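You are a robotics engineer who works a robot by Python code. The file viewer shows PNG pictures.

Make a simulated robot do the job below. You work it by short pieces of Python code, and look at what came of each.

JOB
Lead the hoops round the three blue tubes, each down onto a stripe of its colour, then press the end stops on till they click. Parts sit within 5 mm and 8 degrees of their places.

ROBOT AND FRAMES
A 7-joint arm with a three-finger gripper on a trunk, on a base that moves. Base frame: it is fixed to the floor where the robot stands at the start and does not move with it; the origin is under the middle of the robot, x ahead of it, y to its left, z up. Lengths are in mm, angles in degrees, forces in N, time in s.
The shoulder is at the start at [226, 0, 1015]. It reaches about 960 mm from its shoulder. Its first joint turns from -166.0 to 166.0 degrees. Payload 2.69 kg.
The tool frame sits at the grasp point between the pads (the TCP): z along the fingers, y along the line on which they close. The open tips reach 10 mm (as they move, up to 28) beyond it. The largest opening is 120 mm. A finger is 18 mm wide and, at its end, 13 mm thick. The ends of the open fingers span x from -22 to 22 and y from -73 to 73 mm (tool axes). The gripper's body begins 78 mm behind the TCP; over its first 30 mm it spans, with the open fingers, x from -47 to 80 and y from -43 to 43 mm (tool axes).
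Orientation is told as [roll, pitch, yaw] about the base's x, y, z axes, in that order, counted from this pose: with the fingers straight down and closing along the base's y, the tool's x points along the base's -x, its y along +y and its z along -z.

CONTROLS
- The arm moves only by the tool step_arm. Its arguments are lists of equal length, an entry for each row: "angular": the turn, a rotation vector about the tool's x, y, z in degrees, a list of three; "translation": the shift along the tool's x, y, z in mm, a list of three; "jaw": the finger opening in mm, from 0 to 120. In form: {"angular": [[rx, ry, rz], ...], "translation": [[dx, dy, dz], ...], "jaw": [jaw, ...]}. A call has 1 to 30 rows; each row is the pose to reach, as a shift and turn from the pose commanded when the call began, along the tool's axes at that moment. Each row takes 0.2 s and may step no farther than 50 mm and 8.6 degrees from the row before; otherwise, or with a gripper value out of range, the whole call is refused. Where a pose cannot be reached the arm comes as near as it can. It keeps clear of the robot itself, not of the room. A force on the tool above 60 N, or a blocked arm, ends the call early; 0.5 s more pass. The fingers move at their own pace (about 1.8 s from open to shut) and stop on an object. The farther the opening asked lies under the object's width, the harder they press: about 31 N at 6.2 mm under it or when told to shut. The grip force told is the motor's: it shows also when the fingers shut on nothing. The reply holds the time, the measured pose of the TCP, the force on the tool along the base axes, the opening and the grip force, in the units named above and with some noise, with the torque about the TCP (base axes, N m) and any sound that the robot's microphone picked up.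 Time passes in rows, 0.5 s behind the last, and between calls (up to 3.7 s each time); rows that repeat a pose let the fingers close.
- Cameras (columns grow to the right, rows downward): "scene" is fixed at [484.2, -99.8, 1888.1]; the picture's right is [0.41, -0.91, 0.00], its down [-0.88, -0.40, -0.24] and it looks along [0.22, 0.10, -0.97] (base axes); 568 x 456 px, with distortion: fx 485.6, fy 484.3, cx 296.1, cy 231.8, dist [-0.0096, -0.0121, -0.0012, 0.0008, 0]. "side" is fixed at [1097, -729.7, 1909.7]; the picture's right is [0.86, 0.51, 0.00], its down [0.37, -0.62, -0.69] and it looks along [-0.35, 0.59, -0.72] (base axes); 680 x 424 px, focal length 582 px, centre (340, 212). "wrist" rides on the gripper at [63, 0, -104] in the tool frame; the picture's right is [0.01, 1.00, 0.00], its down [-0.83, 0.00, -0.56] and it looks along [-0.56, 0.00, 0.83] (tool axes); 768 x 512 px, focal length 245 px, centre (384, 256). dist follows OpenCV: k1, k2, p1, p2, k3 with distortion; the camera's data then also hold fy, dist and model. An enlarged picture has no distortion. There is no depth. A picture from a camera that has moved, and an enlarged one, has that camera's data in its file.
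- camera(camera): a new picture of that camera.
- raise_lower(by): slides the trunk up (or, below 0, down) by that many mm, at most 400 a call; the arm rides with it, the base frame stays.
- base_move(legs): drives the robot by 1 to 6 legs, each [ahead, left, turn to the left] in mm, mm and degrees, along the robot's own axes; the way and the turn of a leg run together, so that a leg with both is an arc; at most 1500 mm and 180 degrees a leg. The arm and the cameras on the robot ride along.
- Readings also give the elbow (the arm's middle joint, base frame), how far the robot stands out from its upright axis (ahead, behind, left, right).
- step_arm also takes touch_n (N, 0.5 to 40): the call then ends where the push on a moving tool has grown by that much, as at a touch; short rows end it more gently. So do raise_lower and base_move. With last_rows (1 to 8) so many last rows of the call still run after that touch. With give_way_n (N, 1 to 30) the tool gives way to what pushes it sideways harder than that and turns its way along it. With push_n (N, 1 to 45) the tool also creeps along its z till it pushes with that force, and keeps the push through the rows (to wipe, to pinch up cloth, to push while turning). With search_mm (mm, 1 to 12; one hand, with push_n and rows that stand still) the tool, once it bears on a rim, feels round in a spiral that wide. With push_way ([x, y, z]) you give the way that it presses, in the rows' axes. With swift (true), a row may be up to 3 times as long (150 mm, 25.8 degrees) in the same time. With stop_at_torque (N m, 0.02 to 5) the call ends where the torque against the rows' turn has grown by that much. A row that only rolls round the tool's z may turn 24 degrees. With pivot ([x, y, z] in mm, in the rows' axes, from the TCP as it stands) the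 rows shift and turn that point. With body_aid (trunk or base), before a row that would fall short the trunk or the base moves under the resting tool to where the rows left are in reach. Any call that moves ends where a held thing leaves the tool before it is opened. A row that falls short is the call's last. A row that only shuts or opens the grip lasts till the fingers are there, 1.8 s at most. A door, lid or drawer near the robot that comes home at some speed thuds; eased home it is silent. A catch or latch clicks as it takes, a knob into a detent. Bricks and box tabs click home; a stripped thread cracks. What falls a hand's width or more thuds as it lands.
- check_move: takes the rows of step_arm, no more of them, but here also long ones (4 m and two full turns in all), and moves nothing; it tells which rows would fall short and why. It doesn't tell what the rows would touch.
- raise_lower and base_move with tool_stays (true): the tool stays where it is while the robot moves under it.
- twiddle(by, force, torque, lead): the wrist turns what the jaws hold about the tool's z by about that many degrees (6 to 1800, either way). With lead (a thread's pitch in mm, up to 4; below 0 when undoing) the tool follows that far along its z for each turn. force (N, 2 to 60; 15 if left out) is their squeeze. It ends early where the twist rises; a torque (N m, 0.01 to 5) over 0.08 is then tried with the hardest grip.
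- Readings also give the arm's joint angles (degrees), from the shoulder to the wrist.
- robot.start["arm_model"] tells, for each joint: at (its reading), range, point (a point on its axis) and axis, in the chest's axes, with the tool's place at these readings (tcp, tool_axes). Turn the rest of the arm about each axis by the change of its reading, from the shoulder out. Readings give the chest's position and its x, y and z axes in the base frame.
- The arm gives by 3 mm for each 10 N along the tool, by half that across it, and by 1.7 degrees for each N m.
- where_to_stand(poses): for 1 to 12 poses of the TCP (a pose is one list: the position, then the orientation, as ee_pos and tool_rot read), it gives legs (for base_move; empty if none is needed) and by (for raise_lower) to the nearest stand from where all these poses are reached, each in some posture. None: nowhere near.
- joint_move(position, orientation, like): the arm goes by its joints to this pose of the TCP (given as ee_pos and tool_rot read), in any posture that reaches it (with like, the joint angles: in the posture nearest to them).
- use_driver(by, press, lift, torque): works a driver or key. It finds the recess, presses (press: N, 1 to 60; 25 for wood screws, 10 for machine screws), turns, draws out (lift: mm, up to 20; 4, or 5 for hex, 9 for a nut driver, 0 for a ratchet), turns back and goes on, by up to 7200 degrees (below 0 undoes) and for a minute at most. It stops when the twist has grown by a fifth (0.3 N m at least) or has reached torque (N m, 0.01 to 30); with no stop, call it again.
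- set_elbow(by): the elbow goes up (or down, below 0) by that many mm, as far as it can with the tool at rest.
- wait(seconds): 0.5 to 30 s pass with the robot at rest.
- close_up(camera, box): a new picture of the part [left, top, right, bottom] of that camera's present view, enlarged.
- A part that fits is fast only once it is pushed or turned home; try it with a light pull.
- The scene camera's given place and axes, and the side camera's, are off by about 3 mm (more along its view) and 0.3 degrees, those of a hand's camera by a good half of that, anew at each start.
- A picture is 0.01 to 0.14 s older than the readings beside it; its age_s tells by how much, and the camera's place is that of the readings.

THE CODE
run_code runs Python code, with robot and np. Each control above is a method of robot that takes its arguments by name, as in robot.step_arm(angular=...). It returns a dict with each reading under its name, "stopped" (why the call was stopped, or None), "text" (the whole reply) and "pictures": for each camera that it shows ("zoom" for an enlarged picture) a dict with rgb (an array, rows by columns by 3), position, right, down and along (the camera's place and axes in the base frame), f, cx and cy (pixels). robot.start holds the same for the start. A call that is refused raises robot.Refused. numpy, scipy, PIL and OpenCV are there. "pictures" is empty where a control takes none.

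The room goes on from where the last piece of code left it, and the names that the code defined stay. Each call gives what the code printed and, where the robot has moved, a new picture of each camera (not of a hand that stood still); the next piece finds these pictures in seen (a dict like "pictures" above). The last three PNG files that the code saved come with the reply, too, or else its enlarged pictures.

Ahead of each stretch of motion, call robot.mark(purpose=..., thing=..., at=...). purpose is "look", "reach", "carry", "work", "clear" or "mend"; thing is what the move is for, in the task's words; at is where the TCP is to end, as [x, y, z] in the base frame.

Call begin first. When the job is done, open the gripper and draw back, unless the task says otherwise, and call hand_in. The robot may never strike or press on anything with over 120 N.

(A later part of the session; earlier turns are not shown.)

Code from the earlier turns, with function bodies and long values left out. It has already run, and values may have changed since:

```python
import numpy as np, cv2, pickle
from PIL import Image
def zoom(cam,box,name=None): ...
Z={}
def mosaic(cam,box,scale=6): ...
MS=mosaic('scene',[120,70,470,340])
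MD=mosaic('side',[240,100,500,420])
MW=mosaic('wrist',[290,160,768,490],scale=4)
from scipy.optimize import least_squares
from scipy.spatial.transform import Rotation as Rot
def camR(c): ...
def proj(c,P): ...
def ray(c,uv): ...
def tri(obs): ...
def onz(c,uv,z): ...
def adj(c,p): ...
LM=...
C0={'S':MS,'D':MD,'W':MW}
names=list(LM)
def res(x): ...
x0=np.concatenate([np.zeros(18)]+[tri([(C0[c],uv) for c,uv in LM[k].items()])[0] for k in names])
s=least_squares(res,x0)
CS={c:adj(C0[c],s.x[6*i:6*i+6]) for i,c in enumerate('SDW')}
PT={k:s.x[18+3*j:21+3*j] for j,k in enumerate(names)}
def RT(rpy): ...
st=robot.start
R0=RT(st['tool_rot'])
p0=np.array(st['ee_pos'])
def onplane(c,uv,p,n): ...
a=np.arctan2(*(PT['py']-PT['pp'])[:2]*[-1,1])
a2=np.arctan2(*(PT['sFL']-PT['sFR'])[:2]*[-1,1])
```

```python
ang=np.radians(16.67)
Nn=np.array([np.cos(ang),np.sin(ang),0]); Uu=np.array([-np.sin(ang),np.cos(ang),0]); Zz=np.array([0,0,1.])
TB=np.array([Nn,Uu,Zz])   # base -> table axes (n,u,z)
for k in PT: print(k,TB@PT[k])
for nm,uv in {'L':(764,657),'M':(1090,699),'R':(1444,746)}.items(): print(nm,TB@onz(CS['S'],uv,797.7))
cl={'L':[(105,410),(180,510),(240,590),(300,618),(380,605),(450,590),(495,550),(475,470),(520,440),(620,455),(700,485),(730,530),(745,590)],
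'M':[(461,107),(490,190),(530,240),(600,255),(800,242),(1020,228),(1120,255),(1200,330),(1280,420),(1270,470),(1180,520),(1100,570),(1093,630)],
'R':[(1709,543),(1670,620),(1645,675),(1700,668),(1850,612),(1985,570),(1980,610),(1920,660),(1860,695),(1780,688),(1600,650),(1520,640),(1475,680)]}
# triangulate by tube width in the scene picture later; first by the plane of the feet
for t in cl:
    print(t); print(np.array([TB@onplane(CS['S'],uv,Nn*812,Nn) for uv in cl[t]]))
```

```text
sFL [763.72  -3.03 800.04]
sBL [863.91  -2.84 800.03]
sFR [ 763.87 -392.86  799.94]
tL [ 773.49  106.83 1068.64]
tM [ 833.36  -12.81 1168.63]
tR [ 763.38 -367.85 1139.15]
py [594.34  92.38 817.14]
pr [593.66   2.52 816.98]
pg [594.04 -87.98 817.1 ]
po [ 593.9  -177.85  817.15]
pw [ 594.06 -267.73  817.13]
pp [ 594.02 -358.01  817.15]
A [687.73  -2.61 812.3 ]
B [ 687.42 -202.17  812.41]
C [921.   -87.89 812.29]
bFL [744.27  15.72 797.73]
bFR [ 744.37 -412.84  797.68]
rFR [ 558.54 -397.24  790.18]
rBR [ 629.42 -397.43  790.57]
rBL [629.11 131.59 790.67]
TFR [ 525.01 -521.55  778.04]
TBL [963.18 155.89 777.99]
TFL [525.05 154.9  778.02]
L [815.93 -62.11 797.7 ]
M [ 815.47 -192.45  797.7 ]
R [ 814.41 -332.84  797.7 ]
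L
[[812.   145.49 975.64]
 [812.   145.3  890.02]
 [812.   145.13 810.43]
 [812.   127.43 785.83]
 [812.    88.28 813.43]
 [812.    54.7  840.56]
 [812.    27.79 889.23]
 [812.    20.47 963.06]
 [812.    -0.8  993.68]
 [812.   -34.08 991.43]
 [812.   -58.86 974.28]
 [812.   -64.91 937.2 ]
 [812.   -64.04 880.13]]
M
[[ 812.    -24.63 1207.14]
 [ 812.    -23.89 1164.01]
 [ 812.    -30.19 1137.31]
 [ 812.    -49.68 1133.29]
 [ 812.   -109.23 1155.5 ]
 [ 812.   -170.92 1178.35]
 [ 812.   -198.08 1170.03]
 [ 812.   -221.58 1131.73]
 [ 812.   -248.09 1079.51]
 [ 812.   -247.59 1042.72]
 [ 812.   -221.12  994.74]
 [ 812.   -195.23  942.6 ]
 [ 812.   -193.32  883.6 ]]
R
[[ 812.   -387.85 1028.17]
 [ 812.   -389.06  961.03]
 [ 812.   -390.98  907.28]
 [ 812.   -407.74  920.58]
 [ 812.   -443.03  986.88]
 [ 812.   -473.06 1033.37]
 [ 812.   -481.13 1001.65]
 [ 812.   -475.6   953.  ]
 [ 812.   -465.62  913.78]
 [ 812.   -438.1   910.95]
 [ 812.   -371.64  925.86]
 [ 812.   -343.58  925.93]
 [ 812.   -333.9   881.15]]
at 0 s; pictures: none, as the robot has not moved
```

```python
from scipy.ndimage import map_coordinates, gaussian_filter
from scipy.spatial import cKDTree
def fillet(V,rad,counts=None,ds=3.0):
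    # V vertices (top first); rad per inner corner. returns points, tangents, counts
    V=np.asarray(V,float); n=len(V); D=np.diff(V,axis=0); Ls=np.linalg.norm(D,axis=1); D=D/Ls[:,None]
    P=[];T=[];cn=[];cur=V[0];k=0
    def cnt(L):
        nonlocal k
        c=counts[k] if counts is not None else max(2,int(abs(L)/ds)); k+=1; cn.append(c); return c
    for i in range(1,n-1):
        a,b=D[i-1],D[i]; th=np.arccos(np.clip(a@b,-1,1)); r=rad[i-1]; t=r*np.tan(th/2)
        s0=V[i]-a*t; c=cnt((s0-cur)@a); f=np.arange(c)/c
        P.append(cur+f[:,None]*(s0-cur)); T.append(np.tile(a,(c,1)))
        m=b-a*(a@b); m/=np.linalg.norm(m); c=cnt(r*th); ph=np.arange(c)/c*th
        P.append(s0+r*np.sin(ph)[:,None]*a+r*(1-np.cos(ph))[:,None]*m); T.append(np.cos(ph)[:,None]*a+np.sin(ph)[:,None]*m)
        cur=V[i]+b*t
    c=cnt((V[-1]-cur)@D[-1]); f=np.arange(c+1)/c
    P.append(cur+f[:,None]*(V[-1]-cur)); T.append(np.tile(D[-1],(c+1,1)))
    return np.vstack(P),np.vstack(T),cn
def poly_d(pts,uv):
    pts=np.asarray(pts,float); a=pts[:-1]; d=pts[1:]-a
    t=np.clip(((uv[:,None]-a)*d).sum(-1)/(d*d).sum(-1),0,1)
    return np.linalg.norm(uv[:,None]-(a+t[...,None]*d),axis=-1).min(1)
# intersect scene rays with the side view's centre line (in order)
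cD={'L':[(1118,98),(1100,250),(1080,420),(1085,500),(1110,570),(1135,520),(1160,430),(1135,560),(1110,740),(1095,800)],
'M':[(1273,96),(1250,250),(1240,290),(1215,440),(1170,620),(1110,870),(1085,880),(1062,1010)],
'R':[(879,878),(865,1080),(865,1140),(905,1260),(935,1370),(935,1500),(932,1610),(965,1500),(1003,1270),(995,1370)]}
for t in cl:
    print(t)
    for uv in cl[t]:
        zs=np.arange(820,1200,1.0); P=np.array([onz(CS['S'],uv,z) for z in zs]); d=poly_d(cD[t],proj(CS['D'],P))
        idx=[i for i in range(1,len(d)-1) if d[i]<=d[i-1] and d[i]<=d[i+1] and d[i]<12]
        print(uv,[((TB@P[i]).round().tolist(),round(d[i])) for i in idx])
```

```text
L
(105, 410) [([773.0, 107.0, 1069.0], 1)]
(180, 510) [([775.0, 108.0, 989.0], 0)]
(240, 590) [([808.0, 141.0, 823.0], 0), ([805.0, 138.0, 830.0], 0), ([775.0, 108.0, 915.0], 0)]
(300, 618) [([780.0, 97.0, 878.0], 0)]
(380, 605) [([809.0, 85.0, 823.0], 0), ([800.0, 78.0, 847.0], 1), ([785.0, 65.0, 890.0], 0)]
(450, 590) [([810.0, 53.0, 847.0], 0), ([800.0, 45.0, 874.0], 0), ([798.0, 44.0, 880.0], 0)]
(495, 550) [([810.0, 27.0, 894.0], 0), ([804.0, 22.0, 910.0], 0), ([785.0, 9.0, 961.0], 0)]
(475, 470) [([812.0, 20.0, 964.0], 0), ([811.0, 20.0, 966.0], 0), ([781.0, -0.0, 1039.0], 1)]
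(520, 440) [([812.0, -1.0, 993.0], 0), ([782.0, -19.0, 1064.0], 0)]
(620, 455) [([813.0, -34.0, 990.0], 0), ([811.0, -35.0, 994.0], 1), ([784.0, -49.0, 1057.0], 0)]
(700, 485) [([813.0, -59.0, 973.0], 0), ([806.0, -61.0, 988.0], 0), ([790.0, -69.0, 1027.0], 0)]
(730, 530) [([813.0, -64.0, 934.0], 0)]
(745, 590) [([813.0, -64.0, 877.0], 0)]
M
(461, 107) [([833.0, -13.0, 1169.0], 1)]
(490, 190) [([834.0, -11.0, 1121.0], 1)]
(530, 240) [([834.0, -18.0, 1094.0], 1)]
(600, 255) [([834.0, -39.0, 1090.0], 0)]
(800, 242) [([834.0, -102.0, 1112.0], 0)]
(1020, 228) [([835.0, -167.0, 1136.0], 1)]
(1120, 255) [([833.0, -196.0, 1130.0], 1)]
(1200, 330) [([830.0, -221.0, 1096.0], 1)]
(1280, 420) [([827.0, -249.0, 1048.0], 0)]
(1270, 470) [([822.0, -248.0, 1020.0], 1)]
(1180, 520) [([817.0, -221.0, 982.0], 1)]
(1100, 570) [([816.0, -195.0, 932.0], 0)]
(1093, 630) [([815.0, -193.0, 875.0], 1)]
R
(1709, 543) [([764.0, -368.0, 1138.0], 1)]
(1670, 620) [([817.0, -391.0, 948.0], 0), ([815.0, -390.0, 953.0], 0), ([764.0, -369.0, 1078.0], 1)]
(1645, 675) [([815.0, -392.0, 900.0], 0), ([767.0, -372.0, 1025.0], 0)]
(1700, 668) [([815.0, -409.0, 912.0], 0), ([791.0, -398.0, 975.0], 0)]
(1850, 612) [([817.0, -446.0, 975.0], 0), ([790.0, -431.0, 1039.0], 0)]
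(1985, 570) [([818.0, -477.0, 1019.0], 0), ([800.0, -466.0, 1060.0], 0)]
(1980, 610) [([817.0, -484.0, 990.0], 1), ([808.0, -479.0, 1010.0], 0)]
(1920, 660) [([814.0, -477.0, 947.0], 1), ([811.0, -475.0, 955.0], 0)]
(1860, 695) [([812.0, -466.0, 913.0], 0)]
(1780, 688) [([814.0, -439.0, 905.0], 0), ([807.0, -435.0, 924.0], 0)]
(1600, 650) [([817.0, -373.0, 913.0], 0), ([815.0, -373.0, 919.0], 0), ([763.0, -354.0, 1051.0], 0)]
(1520, 640) [([814.0, -344.0, 921.0], 0), ([759.0, -328.0, 1060.0], 0)]
(1475, 680) [([815.0, -335.0, 873.0], 0), ([813.0, -334.0, 878.0], 0), ([758.0, -320.0, 1024.0], 0)]
at 0 s; pictures: none, as the robot has not moved
```

```python
V0={'L':[(773,107,1069),(775,108,860),(805,30,875),(812,15,1005),(813,-64,1000),(814,-63,798)],
'M':[(833,-13,1169),(834,-12,1080),(835,-190,1145),(826,-262,1025),(815,-193,960),(814,-193,798)],
'R':[(763,-368,1139),(764,-369,985),(795,-480,1080),(812,-478,895),(814,-333,925),(814,-333,798)]}
def unpack(x):
    # top(3), z1, V2,V3, z4, foot(2), radii(4)
    V=np.array([x[0:3],[x[0],x[1],x[3]],x[4:7],x[7:10],[x[11],x[12],x[10]],[x[11],x[12],797.7]])
    return V@TB, x[13:17]
def pack(V,r=35): 
    V=np.array(V,float); return np.r_[V[0],V[1,2],V[2],V[3],V[4,2],V[5,:2],[r]*4]
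X={}
for t in V0:
    x0=pack(V0[t],30); cn=fillet(*unpack(x0))[2]
    def rs(x):
        P,T,_=fillet(*unpack(x),counts=cn)
        return np.r_[poly_d(proj(CS['S'],P),np.array(cl[t],float))/3,poly_d(proj(CS['D'],P),np.array(cD[t],float))/5,(x-x0)/15,(x[:3]-TB@PT['t'+t])*2]
    s=least_squares(rs,x0); X[t]=s.x; print(t,s.cost,s.x)
RTUBE=11.0
def sil(c,P,T,r):
    v=P-c['position']; dist=np.linalg.norm(v,axis=1,keepdims=True); v=v/dist
    w=np.cross(T,v); sn=np.linalg.norm(w,axis=1,keepdims=True); w=w/sn
    vp=v-(v*T).sum(1,keepdims=True)*T; vp/=np.linalg.norm(vp,axis=1,keepdims=True)
    k=np.clip(r/(dist*sn),0,0.99)
    return [P+r*(sg*np.sqrt(1-k*k)*w-k*vp) for sg in (1,-1)],sn[:,0]
def draw(c,X,name,scale=1.0,crop=None):
    im=c['rgb'].copy()
    for t in X:
        P,T,_=fillet(*unpack(X[t]))
        S,sn=sil(c,P,T,RTUBE)
        for Q in S:
            ok=((Q-c['position'])@c['along'])>20
            for uv in proj(c,Q)[ok]:
                if abs(uv).max()<1e4: cv2.circle(im,(int(round(uv[0]*4)),int(round(uv[1]*4))),6,(255,255,0),-1,cv2.LINE_AA,2)
    if crop: im=im[crop[1]:crop[3],crop[0]:crop[2]]
    im=cv2.resize(im,None,fx=scale,fy=scale,interpolation=cv2.INTER_AREA)
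    Image.fromarray(im).save(name)
draw(CS['S'],X,'a.png',0.6,(0,0,2100,850));draw(CS['D'],X,'b.png',0.5,(700,0,1400,1750));draw(CS['W'],X,'c.png',0.7,(1200,700,1912,1320))
```

```text
L 2.566048420369376 [ 773.64  106.85 1068.64  876.98  805.37   25.95  879.37  812.33   17.15  997.81  986.94  812.44  -64.23   32.1    24.8    27.55   37.14]
M 3.3033022761966344 [ 833.39  -12.66 1168.64 1080.3   834.36 -189.69 1145.25  825.95 -262.3  1025.49  952.8   814.27 -194.13   20.34   35.89   44.     30.  ]
R 4.3890474343320305 [ 763.5  -368.03 1139.17  997.02  805.67 -482.16 1092.06  814.82 -474.24  896.26  928.81  814.7  -334.49   22.04   28.27   24.28   21.8 ]
at 0 s; pictures: a.png, b.png, c.png
```

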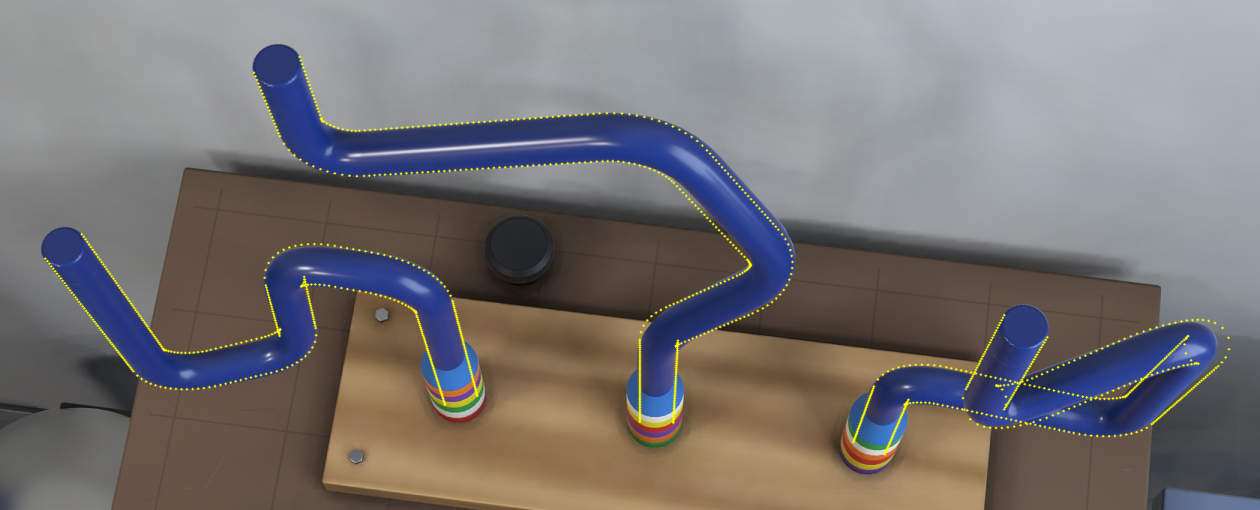

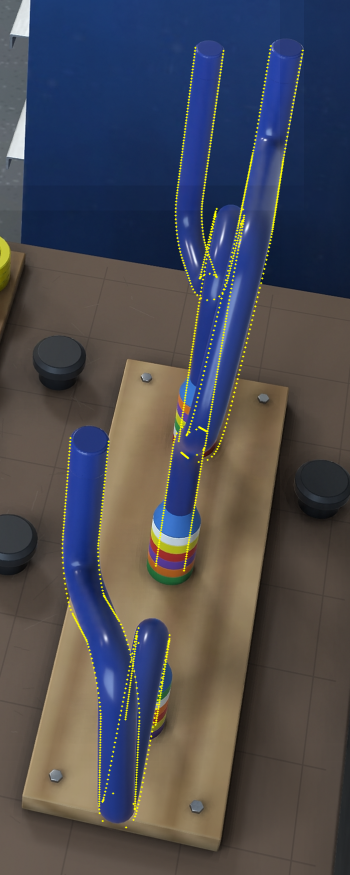

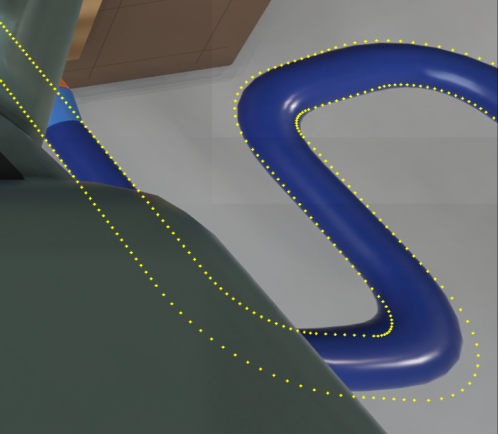

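```python
A=mosaic('side',[0,0,680,424],scale=2); Image.fromarray(A['rgb']).save('a.png')
B=mosaic('wrist',[0,0,768,512],scale=2); Image.fromarray(B['rgb']).save('b.png')
Cc=mosaic('scene',[0,0,568,456],scale=2); Image.fromarray(Cc['rgb']).save('c.png')
```

```text
at 0 s; pictures: a.png, b.png, c.png
```

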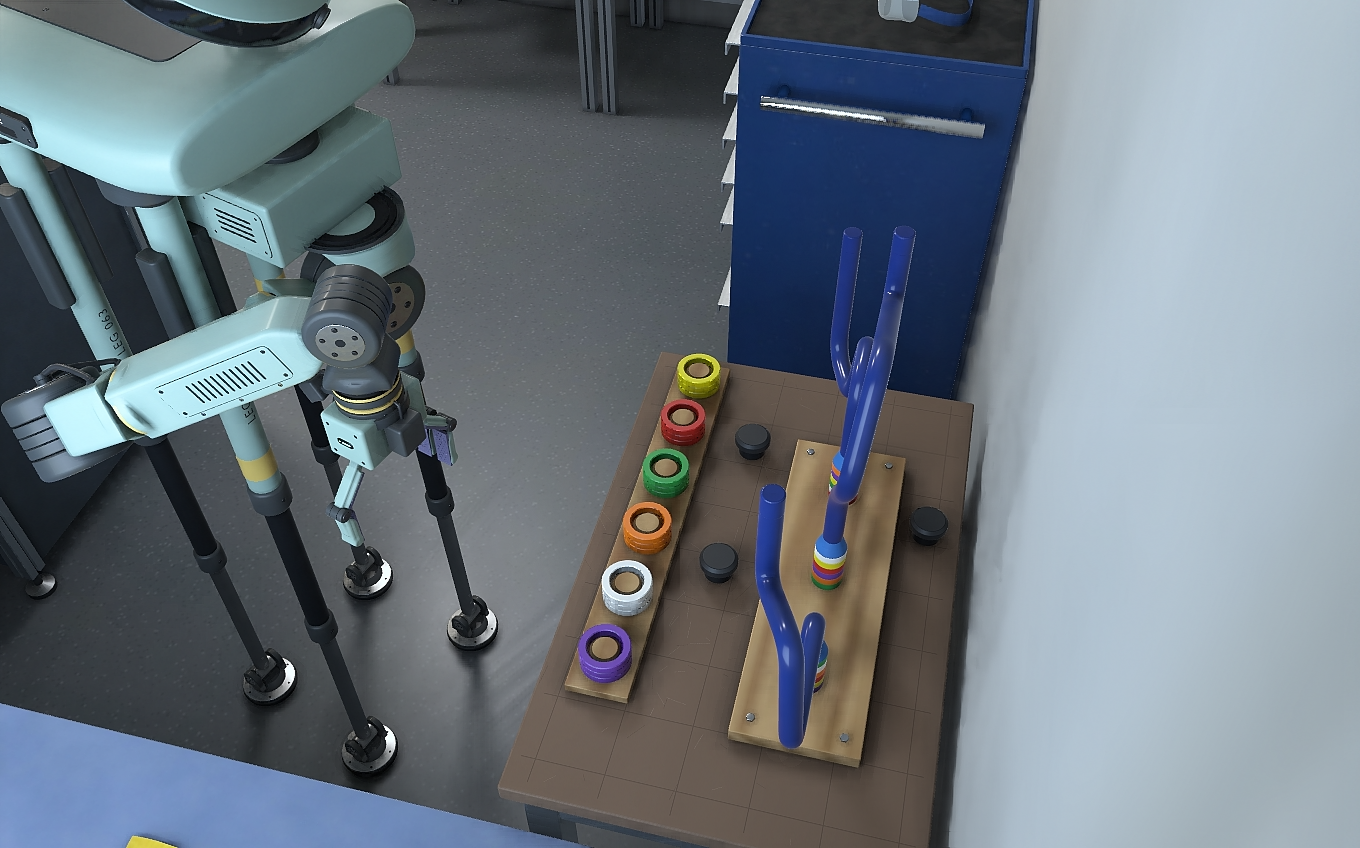

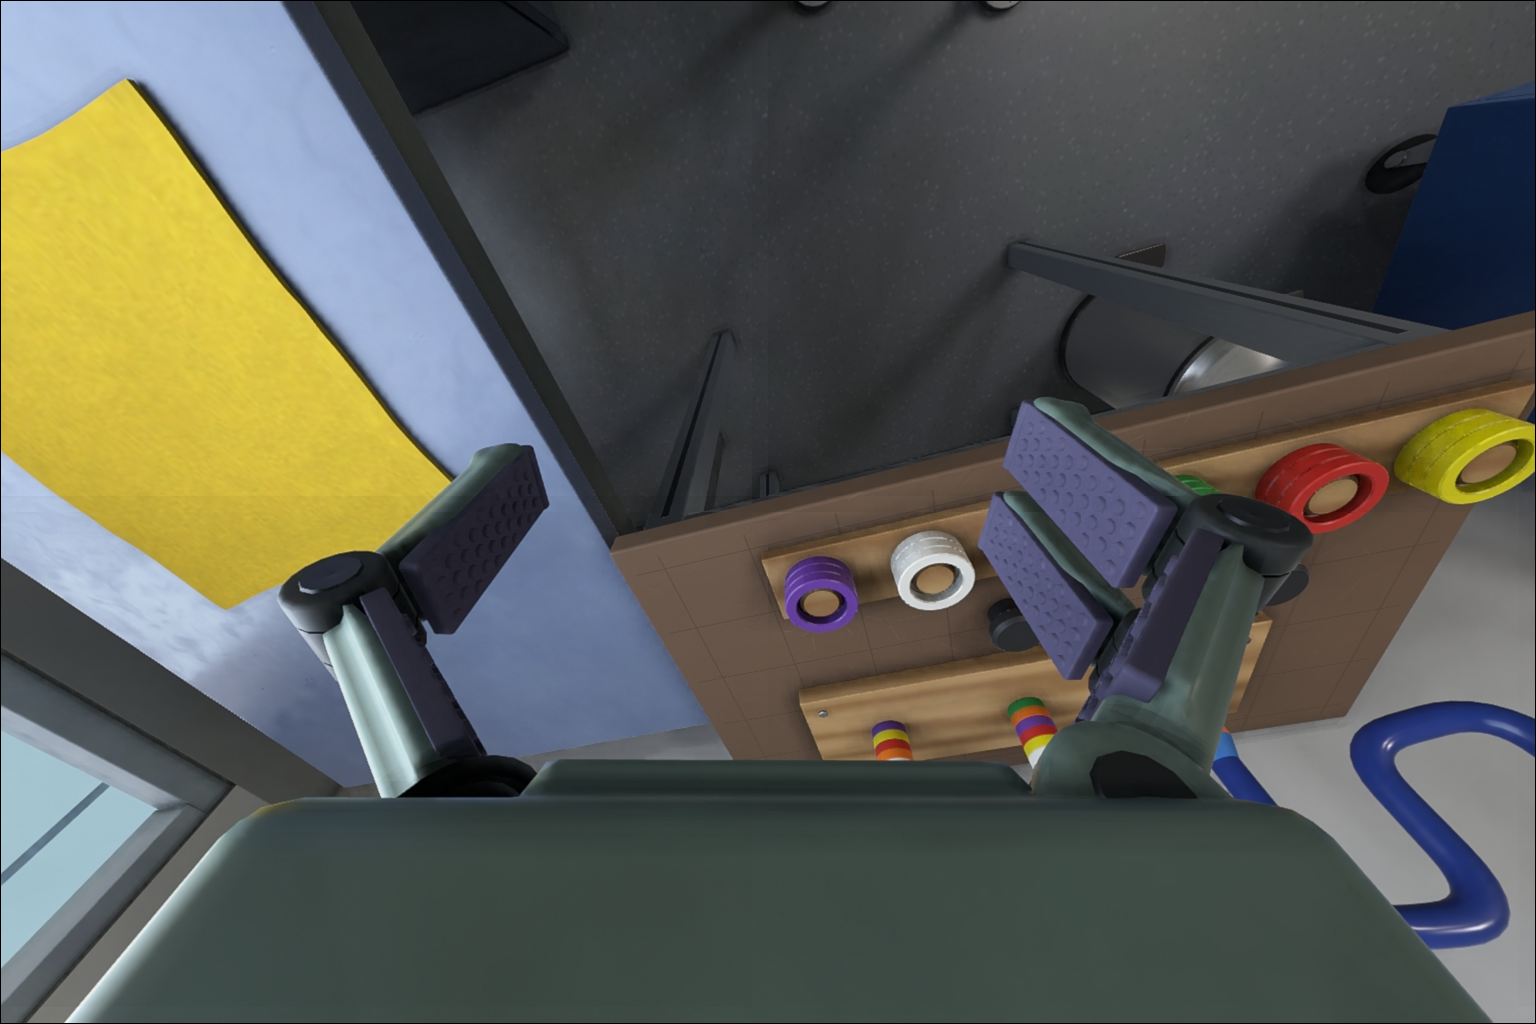

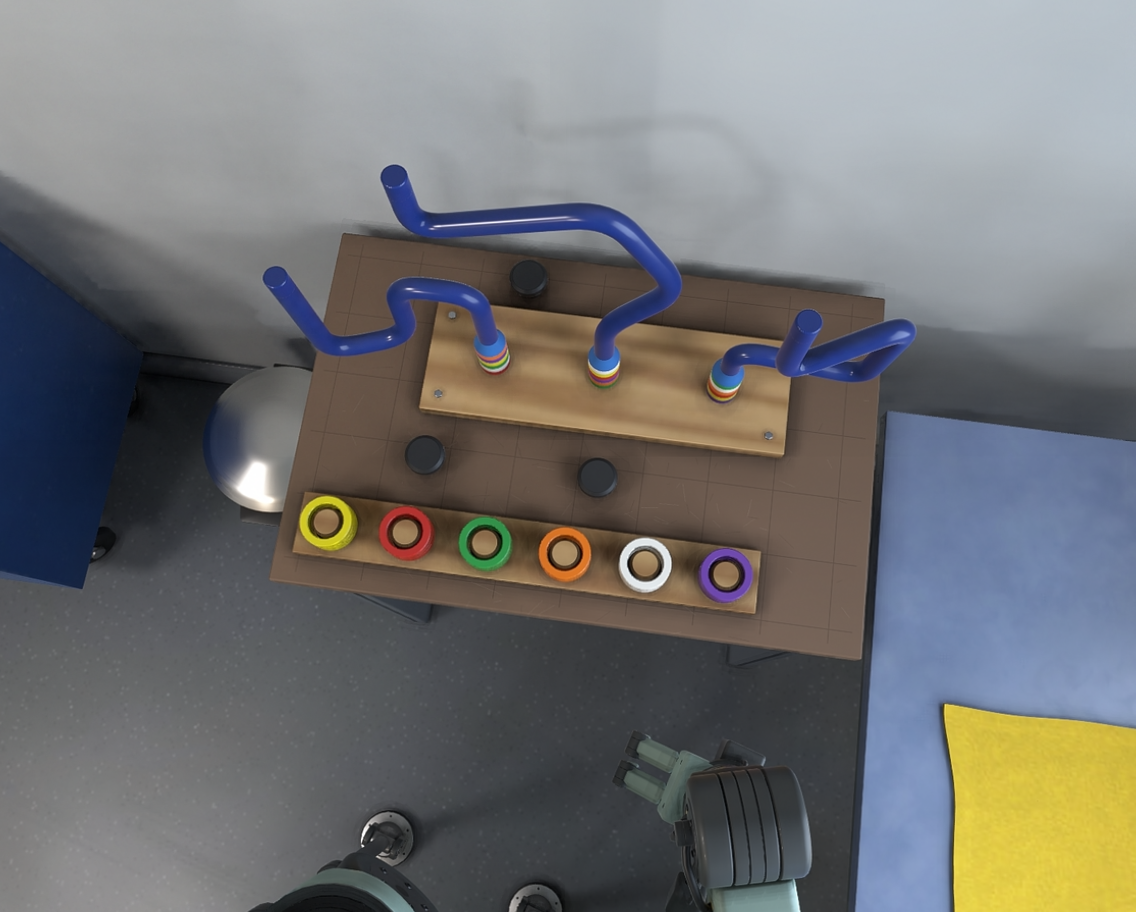

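```python
for nm,uv in {'cabfoot':(40,588),'cab2':(130,455),'cab3':(75,520),'footFR':(370,750),'footBR':(270,682),'footFL':(472,628),'footBL':(367,578),'leg':(600,110)}.items():
    print(nm,TB@onz(A,uv,10.))
for z in (780,820,860,900,940):
    print(z,TB@onz(Cc,(887,412),z),TB@onz(Cc,(858,900),z),TB@onz(B,(320,20),z),TB@onz(B,(590,540),z),TB@onz(A,(0,703),z),TB@onz(A,(540,835),z))
print('under counter',TB@onz(B,(568,47),0.),TB@onz(B,(415,113),0.))
print('wall',TB@onz(Cc,(150,372),0.),TB@onz(Cc,(230,385),0.))
print('blue cart',TB@onz(Cc,(83,588),120.),TB@onz(Cc,(142,352),120.))
```

```text
cabfoot [-713.76    0.05   10.  ]
cab2 [-737.08  359.76   10.  ]
cab3 [-747.41  169.44   10.  ]
footFR [  67.68 -168.41   10.  ]
footBR [-170.06  -85.09   10.  ]
footFL [151.95 116.21  10.  ]
footBL [-94.04 177.39  10.  ]
leg [-134.85 1952.55   10.  ]
780 [ 816.   -538.11  780.  ] [ 272.77 -540.52  780.  ] [ 191.25 -506.58  780.  ] [ 505.88 -531.03  780.  ] [ -33.31 -555.5   780.  ] [ 585.34 -556.42  780.  ]
820 [ 802.26 -527.15  820.  ] [ 278.63 -529.47  820.  ] [ 206.32 -483.6   820.  ] [ 481.94 -505.01  820.  ] [  -2.33 -571.73  820.  ] [ 594.41 -572.61  820.  ]
860 [ 788.51 -516.19  860.  ] [ 284.5  -518.43  860.  ] [ 221.39 -460.61  860.  ] [ 458. -479.  860.] [  28.64 -587.95  860.  ] [ 603.48 -588.8   860.  ]
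900 [ 774.77 -505.23  900.  ] [ 290.36 -507.38  900.  ] [ 236.46 -437.63  900.  ] [ 434.06 -452.99  900.  ] [  59.62 -604.17  900.  ] [ 612.55 -604.99  900.  ]
940 [ 761.02 -494.27  940.  ] [ 296.22 -496.33  940.  ] [ 251.53 -414.65  940.  ] [ 410.12 -426.97  940.  ] [  90.6 -620.4  940. ] [ 621.63 -621.19  940.  ]
under counter [  40.05 -585.62    0.  ] [  40.23 -885.48    0.  ]
wall [968.3  751.01  -0.  ] [962.73 582.22   0.  ]
blue cart [513.85 709.04 120.  ] [972.12 713.51 120.  ]
at 0 s; pictures: none, as the robot has not moved
```

```python
AM=robot.start['arm_model']; Q0=np.array(AM['at']); QR=np.array(AM['range']); AP=np.array(AM['point']); AX=np.array(AM['axis']); AX=AX/np.linalg.norm(AX,axis=1,keepdims=True)
TCP0=np.array(AM['tcp']); RT0=np.array(AM['tool_axes']).T
def rod(a,t):
    K=np.array([[0,-a[2],a[1]],[a[2],0,-a[0]],[-a[1],a[0],0]]); return np.eye(3)+np.sin(t)*K+(1-np.cos(t))*K@K
def fk(q,ch):
    cp,cR=ch; R=cR.copy(); p=cp.copy(); pts=[];axs=[]
    for i in range(7):
        pts.append(R@AP[i]+p); axs.append(R@AX[i])
        Ri=rod(AX[i],np.radians(q[i]-Q0[i])); p=p+R@(AP[i]-Ri@AP[i]); R=R@Ri
    return R@TCP0+p,R@RT0,np.array(pts),np.array(axs)
def ik(q,p,R,ch,it=40,null=0.0):
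    q=np.array(q,float)
    for _ in range(it):
        pp,RR,pts,axs=fk(q,ch)
        e=np.r_[(p-pp)/300,Rot.from_matrix(R@RR.T).as_rotvec()]
        J=np.vstack([np.cross(axs,pp-pts).T/300,axs.T])
        Ji=J.T@np.linalg.inv(J@J.T+1e-4*np.eye(6))
        mid=QR.mean(1); hw=(QR[:,1]-QR[:,0])/2; g=-((q-mid)/hw)**5
        dq=Ji@e+null*(np.eye(7)-Ji@J)@g
        m=abs(dq).max(); dq*=min(1,0.3/max(m,1e-9))
        q=np.clip(q+np.degrees(dq),QR[:,0],QR[:,1])
        if null==0 and np.linalg.norm(e)<1e-4: break
    pp,RR,_,_=fk(q,ch)
    return q,np.linalg.norm(p-pp)+np.degrees(np.linalg.norm(Rot.from_matrix(R@RR.T).as_rotvec()))
def chest(x,y,h,z=1014.9):
    R=Rot.from_euler('z',h,degrees=True).as_matrix(); return (np.array([x,y,z])+R@np.array([126.2,0,0]),R)
def Rtool(alpha,roll=0,yaw=0,spin=0):
    # camera up, pointing along +n, pitched down by alpha; roll about n (tube bends), in base axes
    Rb=np.array([Zz,-Uu,Nn]).T
    return rod(Nn,np.radians(roll))@rod(Zz,np.radians(yaw))@rod(Uu,np.radians(alpha))@Rb@rod(Zz,np.radians(spin))
print(Rtool(20), rod(Nn,np.radians(90))@(-Zz)@TB.T)
def rpy(R): return Rot.from_matrix(R@np.diag([-1.,1,-1])).as_euler('xyz',degrees=True)
rng=np.random.default_rng(0)
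ch=chest(*(np.array([-190,-100,0])@TB)[:2],16.67)
R=Rtool(20); p=np.array([594,2.5,823])@TB-R[:,2]*20
sols=[]
for i in range(40):
    q,e=ik(rng.uniform(QR[:,0],QR[:,1]),p,R,ch,80,0.1); q,e=ik(q,p,R,ch)
    if e<0.5 and not any(abs(q-s_).max()<12 for s_ in sols): sols.append(q); print(q.round(),TB@fk(q,ch)[2][3])
r=robot.check_move(angular=[[0,40,0]],translation=[[0,0,-50]],jaw=[120]); print(r)
```

```text
[[ 0.33  0.29  0.9 ]
 [ 0.1  -0.96  0.27]
 [ 0.94 -0.   -0.34]] [ 0.  1. -0.]
[-84.  89. 109. 133.  -2. -50.  90.] [109.47 253.85 999.16]
[-87.  76. 103. 133.  -7. -51. 108.] [ 85.96 245.24 919.19]
[ 29.   9. -50. 133. 163.  73.  19.] [ 117.93 -115.13  662.87]
[  50.   81. -105.  133.    3.  -84.  -87.] [ 288.83 -351.    951.57]
[-124.  -42.   90.  133.  -10.  -81. -127.] [ 198.4  -279.89  746.28]
[ 88. -51. -86. 133. -15. -56. 139.] [ 63.69 179.65 787.14]
[  1.   6. -20. 133. 162.  72.  14.] [108.9  -89.3  660.73]
[-88.  21.  78. 133. -19. -65. 172.] [ 75.69  34.7  681.55]
[ -39.    6.   22.  133.  -18.  -70. -170.] [100.9  -64.64 660.79]
{'stopped': None, 'text': "would fall short: row 1 (row 1: the arm would meet the robot's body; short by 30.0 mm and 24.0 degrees; another posture of the arm reaches the last pose; with body_aid the robot looks for a place from which the rows are in reach)", 'would fall short': "row 1 (row 1: the arm would meet the robot's body; short by 30.0 mm and 24.0 degrees; another posture of the arm reaches the last pose; with body_aid the robot looks for a place from which the rows are in reach)", 'pictures': {}}
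at 0 s; pictures: scene, wrist, side
```

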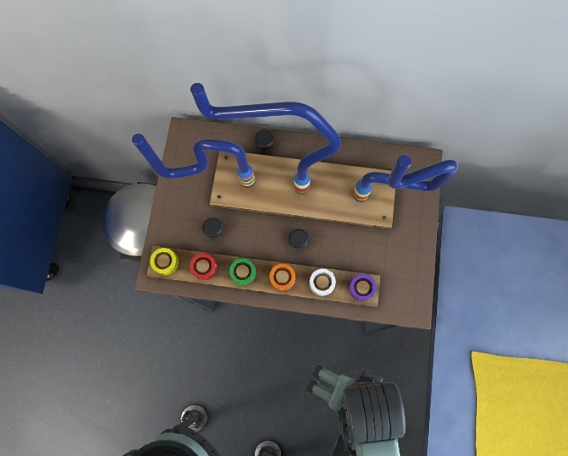

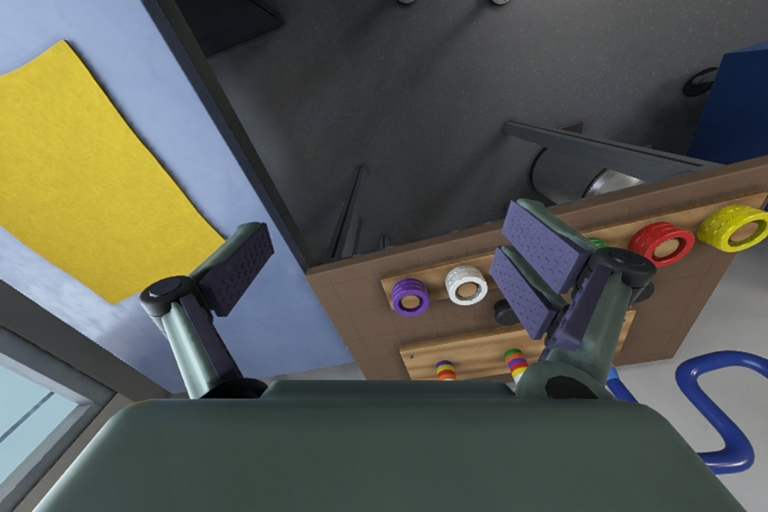

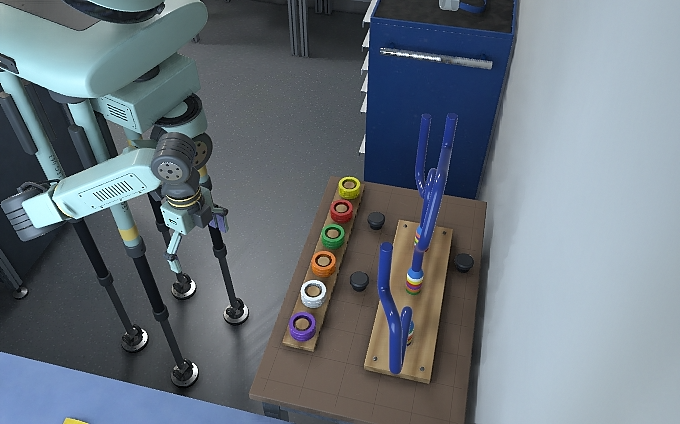

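```python
import time
from scipy.sparse import lil_matrix
RTUBE=10.0; HR_O=29.0; HR_I=19.0; HH=11.0
def resample(P,ds):
    s=np.r_[0,np.cumsum(np.linalg.norm(np.diff(P,axis=0),axis=1))]; n=int(round(s[-1]/ds))
    t=np.linspace(0,s[-1],n+1); return np.stack([np.interp(t,s,P[:,i]) for i in range(3)],1)
TUBE={t:resample(fillet(*unpack(X[t]),ds=1.0)[0],2.0) for t in X}
def sdbox(q,lo,hi):
    lo=np.array(lo,float);hi=np.array(hi,float); d=np.abs(q-(lo+hi)/2)-(hi-lo)/2
    return np.linalg.norm(np.maximum(d,0),axis=-1)+np.minimum(d.max(-1),0)
def sdcyl(q,c,r,z0,z1):
    a=np.linalg.norm(q[...,:2]-c[:2],axis=-1)-r; b=np.abs(q[...,2]-(z0+z1)/2)-(z1-z0)/2
    return np.hypot(np.maximum(a,0),np.maximum(b,0))+np.minimum(np.maximum(a,b),0)
ZTIP=27.0
def hand_boxes(g=57,zt=None):
    zt=zt or ZTIP; h=g/2
    fing=[((-9,-h-13,zt-50),(9,-h,zt)),((-22,h,zt-50),(22,h+13,zt))]
    rest=[((-10,-h-22,-80),(10,-h+3,zt-44)),((-23,h-3,-80),(23,h+22,zt-44)),((-47,-43,-140),(32,43,-78)),((30,-43,-135),(80,43,-78))]
    return fing,rest
def surf(lo,hi,ds=14):
    g=[np.linspace(a,b,max(2,int(np.ceil((b-a)/ds))+1)) for a,b in zip(lo,hi)]
    G=np.stack(np.meshgrid(*g,indexing='ij'),-1).reshape(-1,3)
    return G[((G==np.array(lo))|(G==np.array(hi))).sum(1)>=2]
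COL=['yellow','red','green','orange','white','purple']; PEG={c:PT['p'+c[0]].copy() for c in COL}
ZRACK=790.5; ZBOARD=797.7; ZTAB=778.0
def envd(Q,nst=3):
    q=Q@TB.T
    d=np.minimum(sdbox(q,(525,-522,740),(964,156,ZTAB)),sdbox(q,(744,-413,770),(884,16,ZBOARD)))
    d=np.minimum(d,sdbox(q,(559,-398,770),(629,132,ZRACK))); d=np.minimum(d,968-q[...,0])
    for c in COL: d=np.minimum(d,sdcyl(Q,PEG[c],HR_O,780,max(817.2,ZRACK+HH*nst)))
    for k in 'ABC': d=np.minimum(d,sdcyl(Q,PT[k],22.5,770,812.5))
    return d
def grasp_T(alpha,rho,cam):
    # tool pose in the hoop's frame (hoop axis z up, approach along +x)
    Rb=np.array([[0,0,1],[0,-1,0],[1,0,0]],float).T
    if cam=='down': Rb=Rb@np.diag([-1,-1,1.])
    sg=1 if cam=='down' else -1     # two-finger side is raised
    R=rod(np.array([1.,0,0]),np.radians(sg*rho))@rod(np.array([0,1.,0]),np.radians(alpha))@Rb
    return R
def smin(d,k=0.7,axis=-1):
    m=d.min(axis); return m-k*np.log(np.exp(-(d-np.expand_dims(m,axis))/k).sum(axis))*0.0
def clear(t,Cn,Rh,Rg,hc,nst=3):
    # Cn hoop centres, Rh hoop frames, Rg tool axes in the hoop frame, hc hoop centre in the tool frame
    Rt=Rh@Rg; Pt=Cn-Rt@hc
    P=TUBE[t]; q=np.einsum('nji,nmj->nmi',Rh,P[None]-Cn[:,None])
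    a=np.abs(np.linalg.norm(q[...,:2],axis=-1)-(HR_O+HR_I)/2)-(HR_O-HR_I)/2; b=np.abs(q[...,2])-HH/2
    dh=np.hypot(np.maximum(a,0),np.maximum(b,0))+np.minimum(np.maximum(a,b),0)-RTUBE
    up=q[...,2]>0
    ch=np.stack([np.where(up,dh,99).min(1),np.where(~up,dh,99).min(1)],1)
    PA=np.vstack([P]+[TUBE[o][::3] for o in TUBE if o!=t]); qa=np.einsum('nji,nmj->nmi',Rt,PA[None]-Pt[:,None])
    fing,rest=hand_boxes()
    cf=np.stack([sdbox(qa,*b_).min(1) for b_ in fing],1)-RTUBE
    cb=np.stack([sdbox(qa[:,::2],*b_).min(1) for b_ in rest],1)-RTUBE
    S=np.vstack([surf(*b_,ds=22) for b_ in rest[2:]]); low=Pt[:,2]<1010
    ce=np.full((len(Cn),2),99.)
    ce[low,0]=envd(Pt[low,None]+np.einsum('nij,mj->nmi',Rt[low],S),nst).min(1)
    W=np.array([[0,0,-150],[0,0,-175],[0,0,-200],[0,0,-235.]]); ce[low,1]=(envd(Pt[low,None]+np.einsum('nij,mj->nmi',Rt[low],W),nst)-np.array([42,42,48,56])).min(1)
    return ch,cf,cb,ce,Pt,Rt
def plan(t,Rg,hc,zend=890,ds=8,nst=3,x0=None,wrot=1.0,it=40,verbose=True):
    P=TUBE[t]; P=np.vstack([P[0]+[0,0,12],P]); k=len(P)-np.argmax(P[::-1,2]>zend); C=resample(P[:k+1],ds); N=len(C)
    T=np.gradient(C,axis=0); T/=np.linalg.norm(T,axis=1,keepdims=True)
    E1=Nn-T*(T@Nn)[:,None]; E1/=np.linalg.norm(E1,axis=1,keepdims=True); E2=np.cross(T,E1)
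    ro=np.degrees(np.unwrap(np.arctan2(T@Uu,-T[:,2])))
    def build(x):
        x=x.reshape(N,5); Cn=C+E1*x[:,:1]+E2*x[:,1:2]
        Rh=TB.T@Rot.from_euler('XYZ',x[:,2:5],degrees=True).as_matrix(); return x,Cn,Rh
    def rs(x):
        x,Cn,Rh=build(x); ch,cf,cb,ce,Pt,Rt=clear(t,Cn,Rh,Rg,hc,nst)
        r=np.c_[np.exp(np.minimum((5.5-ch)/2.0,6))*2,np.exp(np.minimum((5.5-cf)/2.0,6))*2,np.maximum(0,16-cb)*0.7,np.maximum(0,16-ce)*0.7,x[:,:2]*0.08,(Rt[:,:,2]@np.array([Uu,Zz]).T)*0.8]
        ax=np.degrees(np.cross(Rh[:,:,2],[0,0,1.]))[:,:2]; w=np.zeros(N); w[0]=0.5; w[-1]=0.5
        d1=np.zeros((N,6)); d1[:-1,:3]=np.diff(x[:,2:5],axis=0)*[0.13,0.3,0.3]*wrot; d1[:-1,3:]=np.diff(Rt[:,:,2],axis=0)*18*wrot
        d2=np.zeros((N,6)); d2[1:-1,:3]=np.diff(x[:,2:5],2,axis=0)*0.35; d2[1:-1,3:5]=np.diff(x[:,:2],2,axis=0)*1.0
        return np.c_[r,ax*w[:,None],d1,d2].ravel()
    if x0 is None:
        x0=np.zeros((N,5)); x0[:,2]=gaussian_filter(ro,1.5,mode='nearest')
    m=len(rs(x0.ravel()))//N; sp=lil_matrix((N*m,N*5),dtype=int)
    for i in range(N): sp[i*m:(i+1)*m,max(0,i-1)*5:min(N,i+2)*5]=1
    s=least_squares(rs,x0.ravel(),jac_sparsity=sp,max_nfev=it,diff_step=None,x_scale=np.tile([1,1,3,3,3.],N))
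    x,Cn,Rh=build(s.x); ch,cf,cb,ce,Pt,Rt=clear(t,Cn,Rh,Rg,hc,nst)
    if verbose: print(t,'N',N,'cost %.0f'%s.cost,'hoop %.1f finger %.1f body %.1f env %.1f'%(ch.min(),cf.min(),cb.min(),ce.min()),'roll',x[:,2].min().round(),x[:,2].max().round(),'pitch',x[:,3].min().round(),x[:,3].max().round(),'yaw',x[:,4].min().round(),x[:,4].max().round())
    return dict(x=x,C=Cn,Rh=Rh,Pt=Pt,Rt=Rt,ch=ch,cf=cf,cb=cb,ce=ce,ro=ro)
PL={}
t0=time.time()
for cam in ('up','down'):
    for t,rho in (('L',3),('R',4),('M',13)):
        hc=np.array([-6.0 if cam=='up' else 6.0,0,20.]); 
        if rho>10: hc[0]*=2.2
        PL[cam,t]=plan(t,grasp_T(20,rho,cam),hc,it=25); print(time.time()-t0)
```

```text
L N 69 cost 194 hoop 3.7 finger 4.7 body 14.0 env 10.1 roll -171.0 1.0 pitch -26.0 -0.0 yaw -4.0 7.0
16.36938977241516
R N 71 cost 360 hoop 4.6 finger 3.5 body 12.1 env 79.6 roll -118.0 103.0 pitch -35.0 -0.0 yaw -51.0 13.0
34.11529541015625
M N 70 cost 432 hoop 3.1 finger 3.9 body 8.3 env 79.8 roll -109.0 41.0 pitch -31.0 2.0 yaw -34.0 -0.0
50.584906339645386
L N 69 cost 126 hoop 4.5 finger 4.4 body 15.8 env 15.3 roll -170.0 1.0 pitch -19.0 -0.0 yaw 0.0 14.0
67.384925365448
R N 71 cost 336 hoop 3.9 finger 4.3 body 15.4 env 15.1 roll -118.0 99.0 pitch -31.0 -0.0 yaw -6.0 50.0
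86.36949825286865
M N 70 cost 167 hoop 4.7 finger 5.5 body 15.2 env 44.1 roll -112.0 35.0 pitch -12.0 3.0 yaw -10.0 35.0
103.23505997657776
at 0 s; pictures: none, as the robot has not moved
```

```python
def interp(p0,R0,p1,R1,dp=25,da=8):
    rv=Rot.from_matrix(R0.T@R1).as_rotvec(); n=max(1,int(np.ceil(max(np.linalg.norm(p1-p0)/dp,np.degrees(np.linalg.norm(rv))/da))))
    return [(p0+(p1-p0)*k/n,R0@Rot.from_rotvec(rv*k/n).as_matrix()) for k in range(1,n+1)]
def follow(q,poses,ch,null=0.15):
    Q=[];E=[]
    for p,R in poses:
        q,e=ik(q,p,R,ch,3,null); q,e=ik(q,p,R,ch,8); Q.append(q);E.append(e)
    return np.array(Q),np.array(E)
def seq(cam,t,c):
    pl=PL[cam,t]; R=TB.T@grasp_T(20,4,cam); p=PEG[c]*[1,1,0]+[0,0,800]-R[:,2]*20
    S=[(p,R)]+interp(p,R,pl['Pt'][0]-Nn*60,pl['Rt'][0],40)+list(zip(pl['Pt'][::2],pl['Rt'][::2]))
    S+=interp(*S[-1],S[-1][0]-[0,0,70],S[-1][1]); return S
def margin(Q): return np.minimum(Q-QR[:,0],QR[:,1]-Q).min(0)
t0=time.time()
seeds={'down':[(0,10,0,120,0,-60,0),(50,70,-90,120,0,-70,80),(-60,70,90,120,0,-60,-80)],'up':[(-84,89,109,133,-2,-50,90),(29,9,-50,133,150,73,19),(60,60,-70,120,-150,70,60)]}
for cam in seeds:
  for sd in seeds[cam]:
    for (n_,u_,z_) in [(-190,-100,1015),(-190,-100,880)]:
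        ch=chest(*(np.array([n_,u_,0])@TB)[:2],16.67,z_); out=[]
        for t,c in (('L','yellow'),('R','purple'),('M','green')):
            S=seq(cam,t,c); q,e=ik(sd,*S[0],ch,60,0.15); Q,E=follow(q,S,ch); out.append('%s e%.0f m%s'%(t,E.max(),margin(Q).round().astype(int)))
        print(cam,sd,z_,*out)
print(time.time()-t0)
```

```text
down (0, 10, 0, 120, 0, -60, 0) 1015 L e0 m[142  63 103  21 121  24  62] R e838 m[97  0  0  0 41  3  0] M e0 m[150  38 113  12 126  23  97]
down (0, 10, 0, 120, 0, -60, 0) 880 L e0 m[128  42 113  17 133  19  45] R e126 m[98 13 81  1 45 22 50] M e15 m[148   0 115   0 131  13  93]
down (50, 70, -90, 120, 0, -70, 80) 1015 L e0 m[124  36  41  21 145  21 107] R e1548 m[ 0  0 14  0 86  0  0] M e0 m[ 88  24  46  12  94  30 109]
down (50, 70, -90, 120, 0, -70, 80) 880 L e0 m[130  18  43  17 125  17  89] R e164 m[65  0 13  3 85 29 16] M e17 m[ 97   0  65   0 100  31  95]
down (-60, 70, 90, 120, 0, -60, -80) 1015 L e0 m[ 66  29  46  21 105  56  34] R e1595 m[ 0  0 41  0 18  0  0] M e0 m[ 86  27  45  12 107  26  66]
down (-60, 70, 90, 120, 0, -60, -80) 880 L e0 m[70 24 65 17 96 46 26] R e128 m[124  13  62   1 110  12  25] M e17 m[ 94   0  64   0 101  26  70]
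up (-84, 89, 109, 133, -2, -50, 90) 1015 L e0 m[69  8 39 22 94 73 41] R e5 m[136  17  28  27  52  21   0] M e30 m[89 20 40 12 70 39  0]
up (-84, 89, 109, 133, -2, -50, 90) 880 L e0 m[68 14 56 18 84 60 19] R e11 m[129   1  15  24  55  18   0] M e9 m[91 10 60  8 74 37  0]
up (29, 9, -50, 133, 150, 73, 19) 1015 L e2 m[114  62  93  22   0  24  34] R e258 m[105  17  43  12   0  21   0] M e52 m[121  17  54  12   0  23  36]
up (29, 9, -50, 133, 150, 73, 19) 880 L e16 m[102  35  75  18   0  26  14] R e459 m[99  0  0 24  0 23  0] M e10 m[110  12  72   8   0  29  90]
up (60, 60, -70, 120, -150, 70, 60) 1015 L e29 m[123   2   0  22   0  25  54] R e268 m[64  0  0 27  0 17 20] M e142 m[106   0   0  11   0  31  64]
up (60, 60, -70, 120, -150, 70, 60) 880 L e23 m[123   1  27  18   0  24  70] R e363 m[69  0  0 24  0 24  2] M e331 m[98  0  0  8  0 30 89]
8.865756750106812
at 0 s; pictures: none, as the robot has not moved
```

```python
ch=chest(-148,-154,0)
Rv=TB.T@grasp_T(20,0,'down'); pv=np.array([490,-70,940.])@TB
for sd in [(0,10,0,120,0,-60,0),(20,35,-45,125,0,-60,40),(35,55,-70,120,0,-70,60),(50,70,-90,120,0,-70,80)]:
    q,e=ik(sd,pv,Rv,ch); print(q.round(),e,'elbow',TB@fk(q,ch)[2][3])
qv,e=ik((30,45,-60,125,0,-65,50),pv,Rv,ch); print(qv)
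for f in np.linspace(0,1,11):
    p,R,pts,_=fk(Q0+(qv-Q0)*f,ch); print(round(f,1),TB@p,'z',TB@R[:,2],'x',TB@R[:,0],'wrist',TB@pts[5],'elbow',TB@pts[3])
print(rpy(Rv),pv)
```

```text
[-21.  17. -19. 147. -19. -99.  11.] 19.834270130493053 elbow [ 168.57 -147.36  681.25]
[  16.   30.  -59.  147.  -10. -104.   30.] 19.323874597499607 elbow [ 211.83 -252.04  712.74]
[  31.   54.  -77.  147.    4. -105.   56.] 19.162304056046118 elbow [ 257.28 -365.73  811.96]
[  34.   74.  -84.  147.   14. -102.   77.] 19.45996883039642 elbow [ 276.65 -417.92  920.69]
[  26.59   43.34  -71.26  147.     -2.5  -105.38   44.38]
0.0 [ 188.31 -443.45  999.7 ] z [ 0.  0. -1.] x [-0.96  0.29 -0.  ] wrist [ 188.21 -443.43 1235.1 ] elbow [-128.52 -490.55 1066.8 ]
0.1 [ 291.46 -354.12  995.5 ] z [ 0.3   0.31 -0.9 ] x [-0.88  0.46 -0.13] wrist [ 221.16 -427.69 1207.77] elbow [ -84.4  -512.35 1033.61]
0.2 [ 359.63 -254.67 1033.86] z [ 0.45  0.64 -0.62] x [-0.79  0.61  0.05] wrist [ 252.88 -404.47 1180.74] elbow [ -36.5  -525.06 1000.24]
0.3 [ 395.41 -175.27 1100.42] z [ 0.48  0.84 -0.23] x [-0.72  0.53  0.44] wrist [ 281.44 -374.04 1154.42] elbow [  13.09 -528.05  966.99]
0.4 [ 414.64 -133.4  1172.61] z [0.47 0.87 0.18] x [-0.59  0.15  0.79] wrist [ 305.05 -337.15 1129.19] elbow [  62.2  -521.13  934.14]
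0.5 [ 435.84 -127.88 1225.95] z [0.48 0.71 0.51] x [-0.32 -0.4   0.86] wrist [ 322.12 -295.03 1105.36] elbow [ 108.66 -504.64  901.98]
0.6 [ 469.09 -141.82 1241.13] z [0.58 0.46 0.67] x [ 0.04 -0.84  0.54] wrist [ 331.44 -249.26 1083.26] elbow [ 150.43 -479.37  870.78]
0.7 [ 509.94 -152.59 1209.5 ] z [0.76 0.21 0.62] x [ 0.3  -0.95 -0.04] wrist [ 332.24 -201.7  1063.12] elbow [ 185.69 -446.57  840.81]
0.8 [ 541.41 -143.88 1135.36] z [0.92 0.04 0.38] x [ 0.29 -0.74 -0.61] wrist [ 324.23 -154.34 1045.15] elbow [ 212.95 -407.87  812.34]
0.9 [ 542.92 -113.8  1034.47] z [ 1.   -0.02  0.02] x [ 0.01 -0.36 -0.93] wrist [ 307.62 -109.19 1029.49] elbow [ 231.11 -365.17  785.6 ]
1.0 [501.75 -75.19 929.27] z [ 0.93 -0.03 -0.37] x [-0.37 -0.   -0.93] wrist [ 283.12  -68.15 1016.23] elbow [ 239.52 -320.61  760.84]
[  0.   -70.    16.67] [489.49  73.5  940.  ]
at 0 s; pictures: none, as the robot has not moved
```

```python
Rv=TB.T@grasp_T(20,0,'down'); pv=np.array([540,-30,925.])@TB
robot.mark(purpose='reach',thing='red hoop',at=(PEG['red']+[-18,-5,8]).round().tolist())
r=robot.base_move(legs=[[-165,-170,0]]); print(r['text'])
ch=(np.array(r['chest position']),np.array(r['chest axes']).T)
qv,e=ik((20,50,-65,125,0,-65,50),pv,Rv,ch); print(qv,e,TB@fk(qv,ch)[2][3])
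qn=np.array(r['joint angles'])
for f in np.linspace(0,1,6):
    p,R,pts,_=fk(qn+(qv-qn)*f,ch); print(round(f,1),TB@p,'wrist',TB@pts[5],'elbow',TB@pts[3])
```

```text
time: 2.2
ee_pos: [288.6, -386.8, 999.3]
tool_rot: [0.0, 0.1, -0.1]
contact_force: [-0.9, -0.7, -0.4]
moment: [0.01, -0.03, 0.01]
finger_gap: 119.9
gripper_force: 0.1
joint angles: [104.3, 94.9, -53.2, 126.9, -61.8, 115.2, -149.3]
elbow: [-0.3, -523.4, 1066.1]
trunk travel left (down, up): [-592.0, 21.0]
robot x, y, heading: [-167.4, -169.2, -0.2]
stands out: [506.0, 306.0, 306.0, 425.0]
chest position: [-39.9, -170.4, 1014.7]
chest axes: [[1.0, -0.0012, 0.0002], [0.0012, 1.0, 0.0002], [-0.0002, -0.0002, 1.0]]
[ 17.34  47.79 -69.95 134.25  -4.2  -98.18  49.67] 4.764245809785637e-09 [ 254.85 -307.08  781.86]
0.0 [ 165.61 -454.36  999.59] wrist [ 165.52 -454.58 1234.99] elbow [-151.18 -500.93 1066.42]
0.2 [ 346.81 -272.76 1038.55] wrist [ 241.71 -420.84 1188.35] elbow [ -47.78 -537.76 1005.64]
0.4 [ 418.34 -147.58 1174.45] wrist [ 309.78 -353.56 1139.82] elbow [  62.21 -531.47  945.09]
0.6 [ 489.65 -137.21 1241.52] wrist [ 353.1  -256.89 1091.71] elbow [ 159.49 -483.32  886.51]
0.8 [ 573.92 -116.45 1136.77] wrist [ 358.25 -143.07 1046.26] elbow [ 227.26 -403.09  831.57]
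1.0 [540. -30. 925.] wrist [ 318.77  -29.99 1005.45] elbow [ 254.85 -307.08  781.86]
at 2 s; pictures: scene, wrist, side
```

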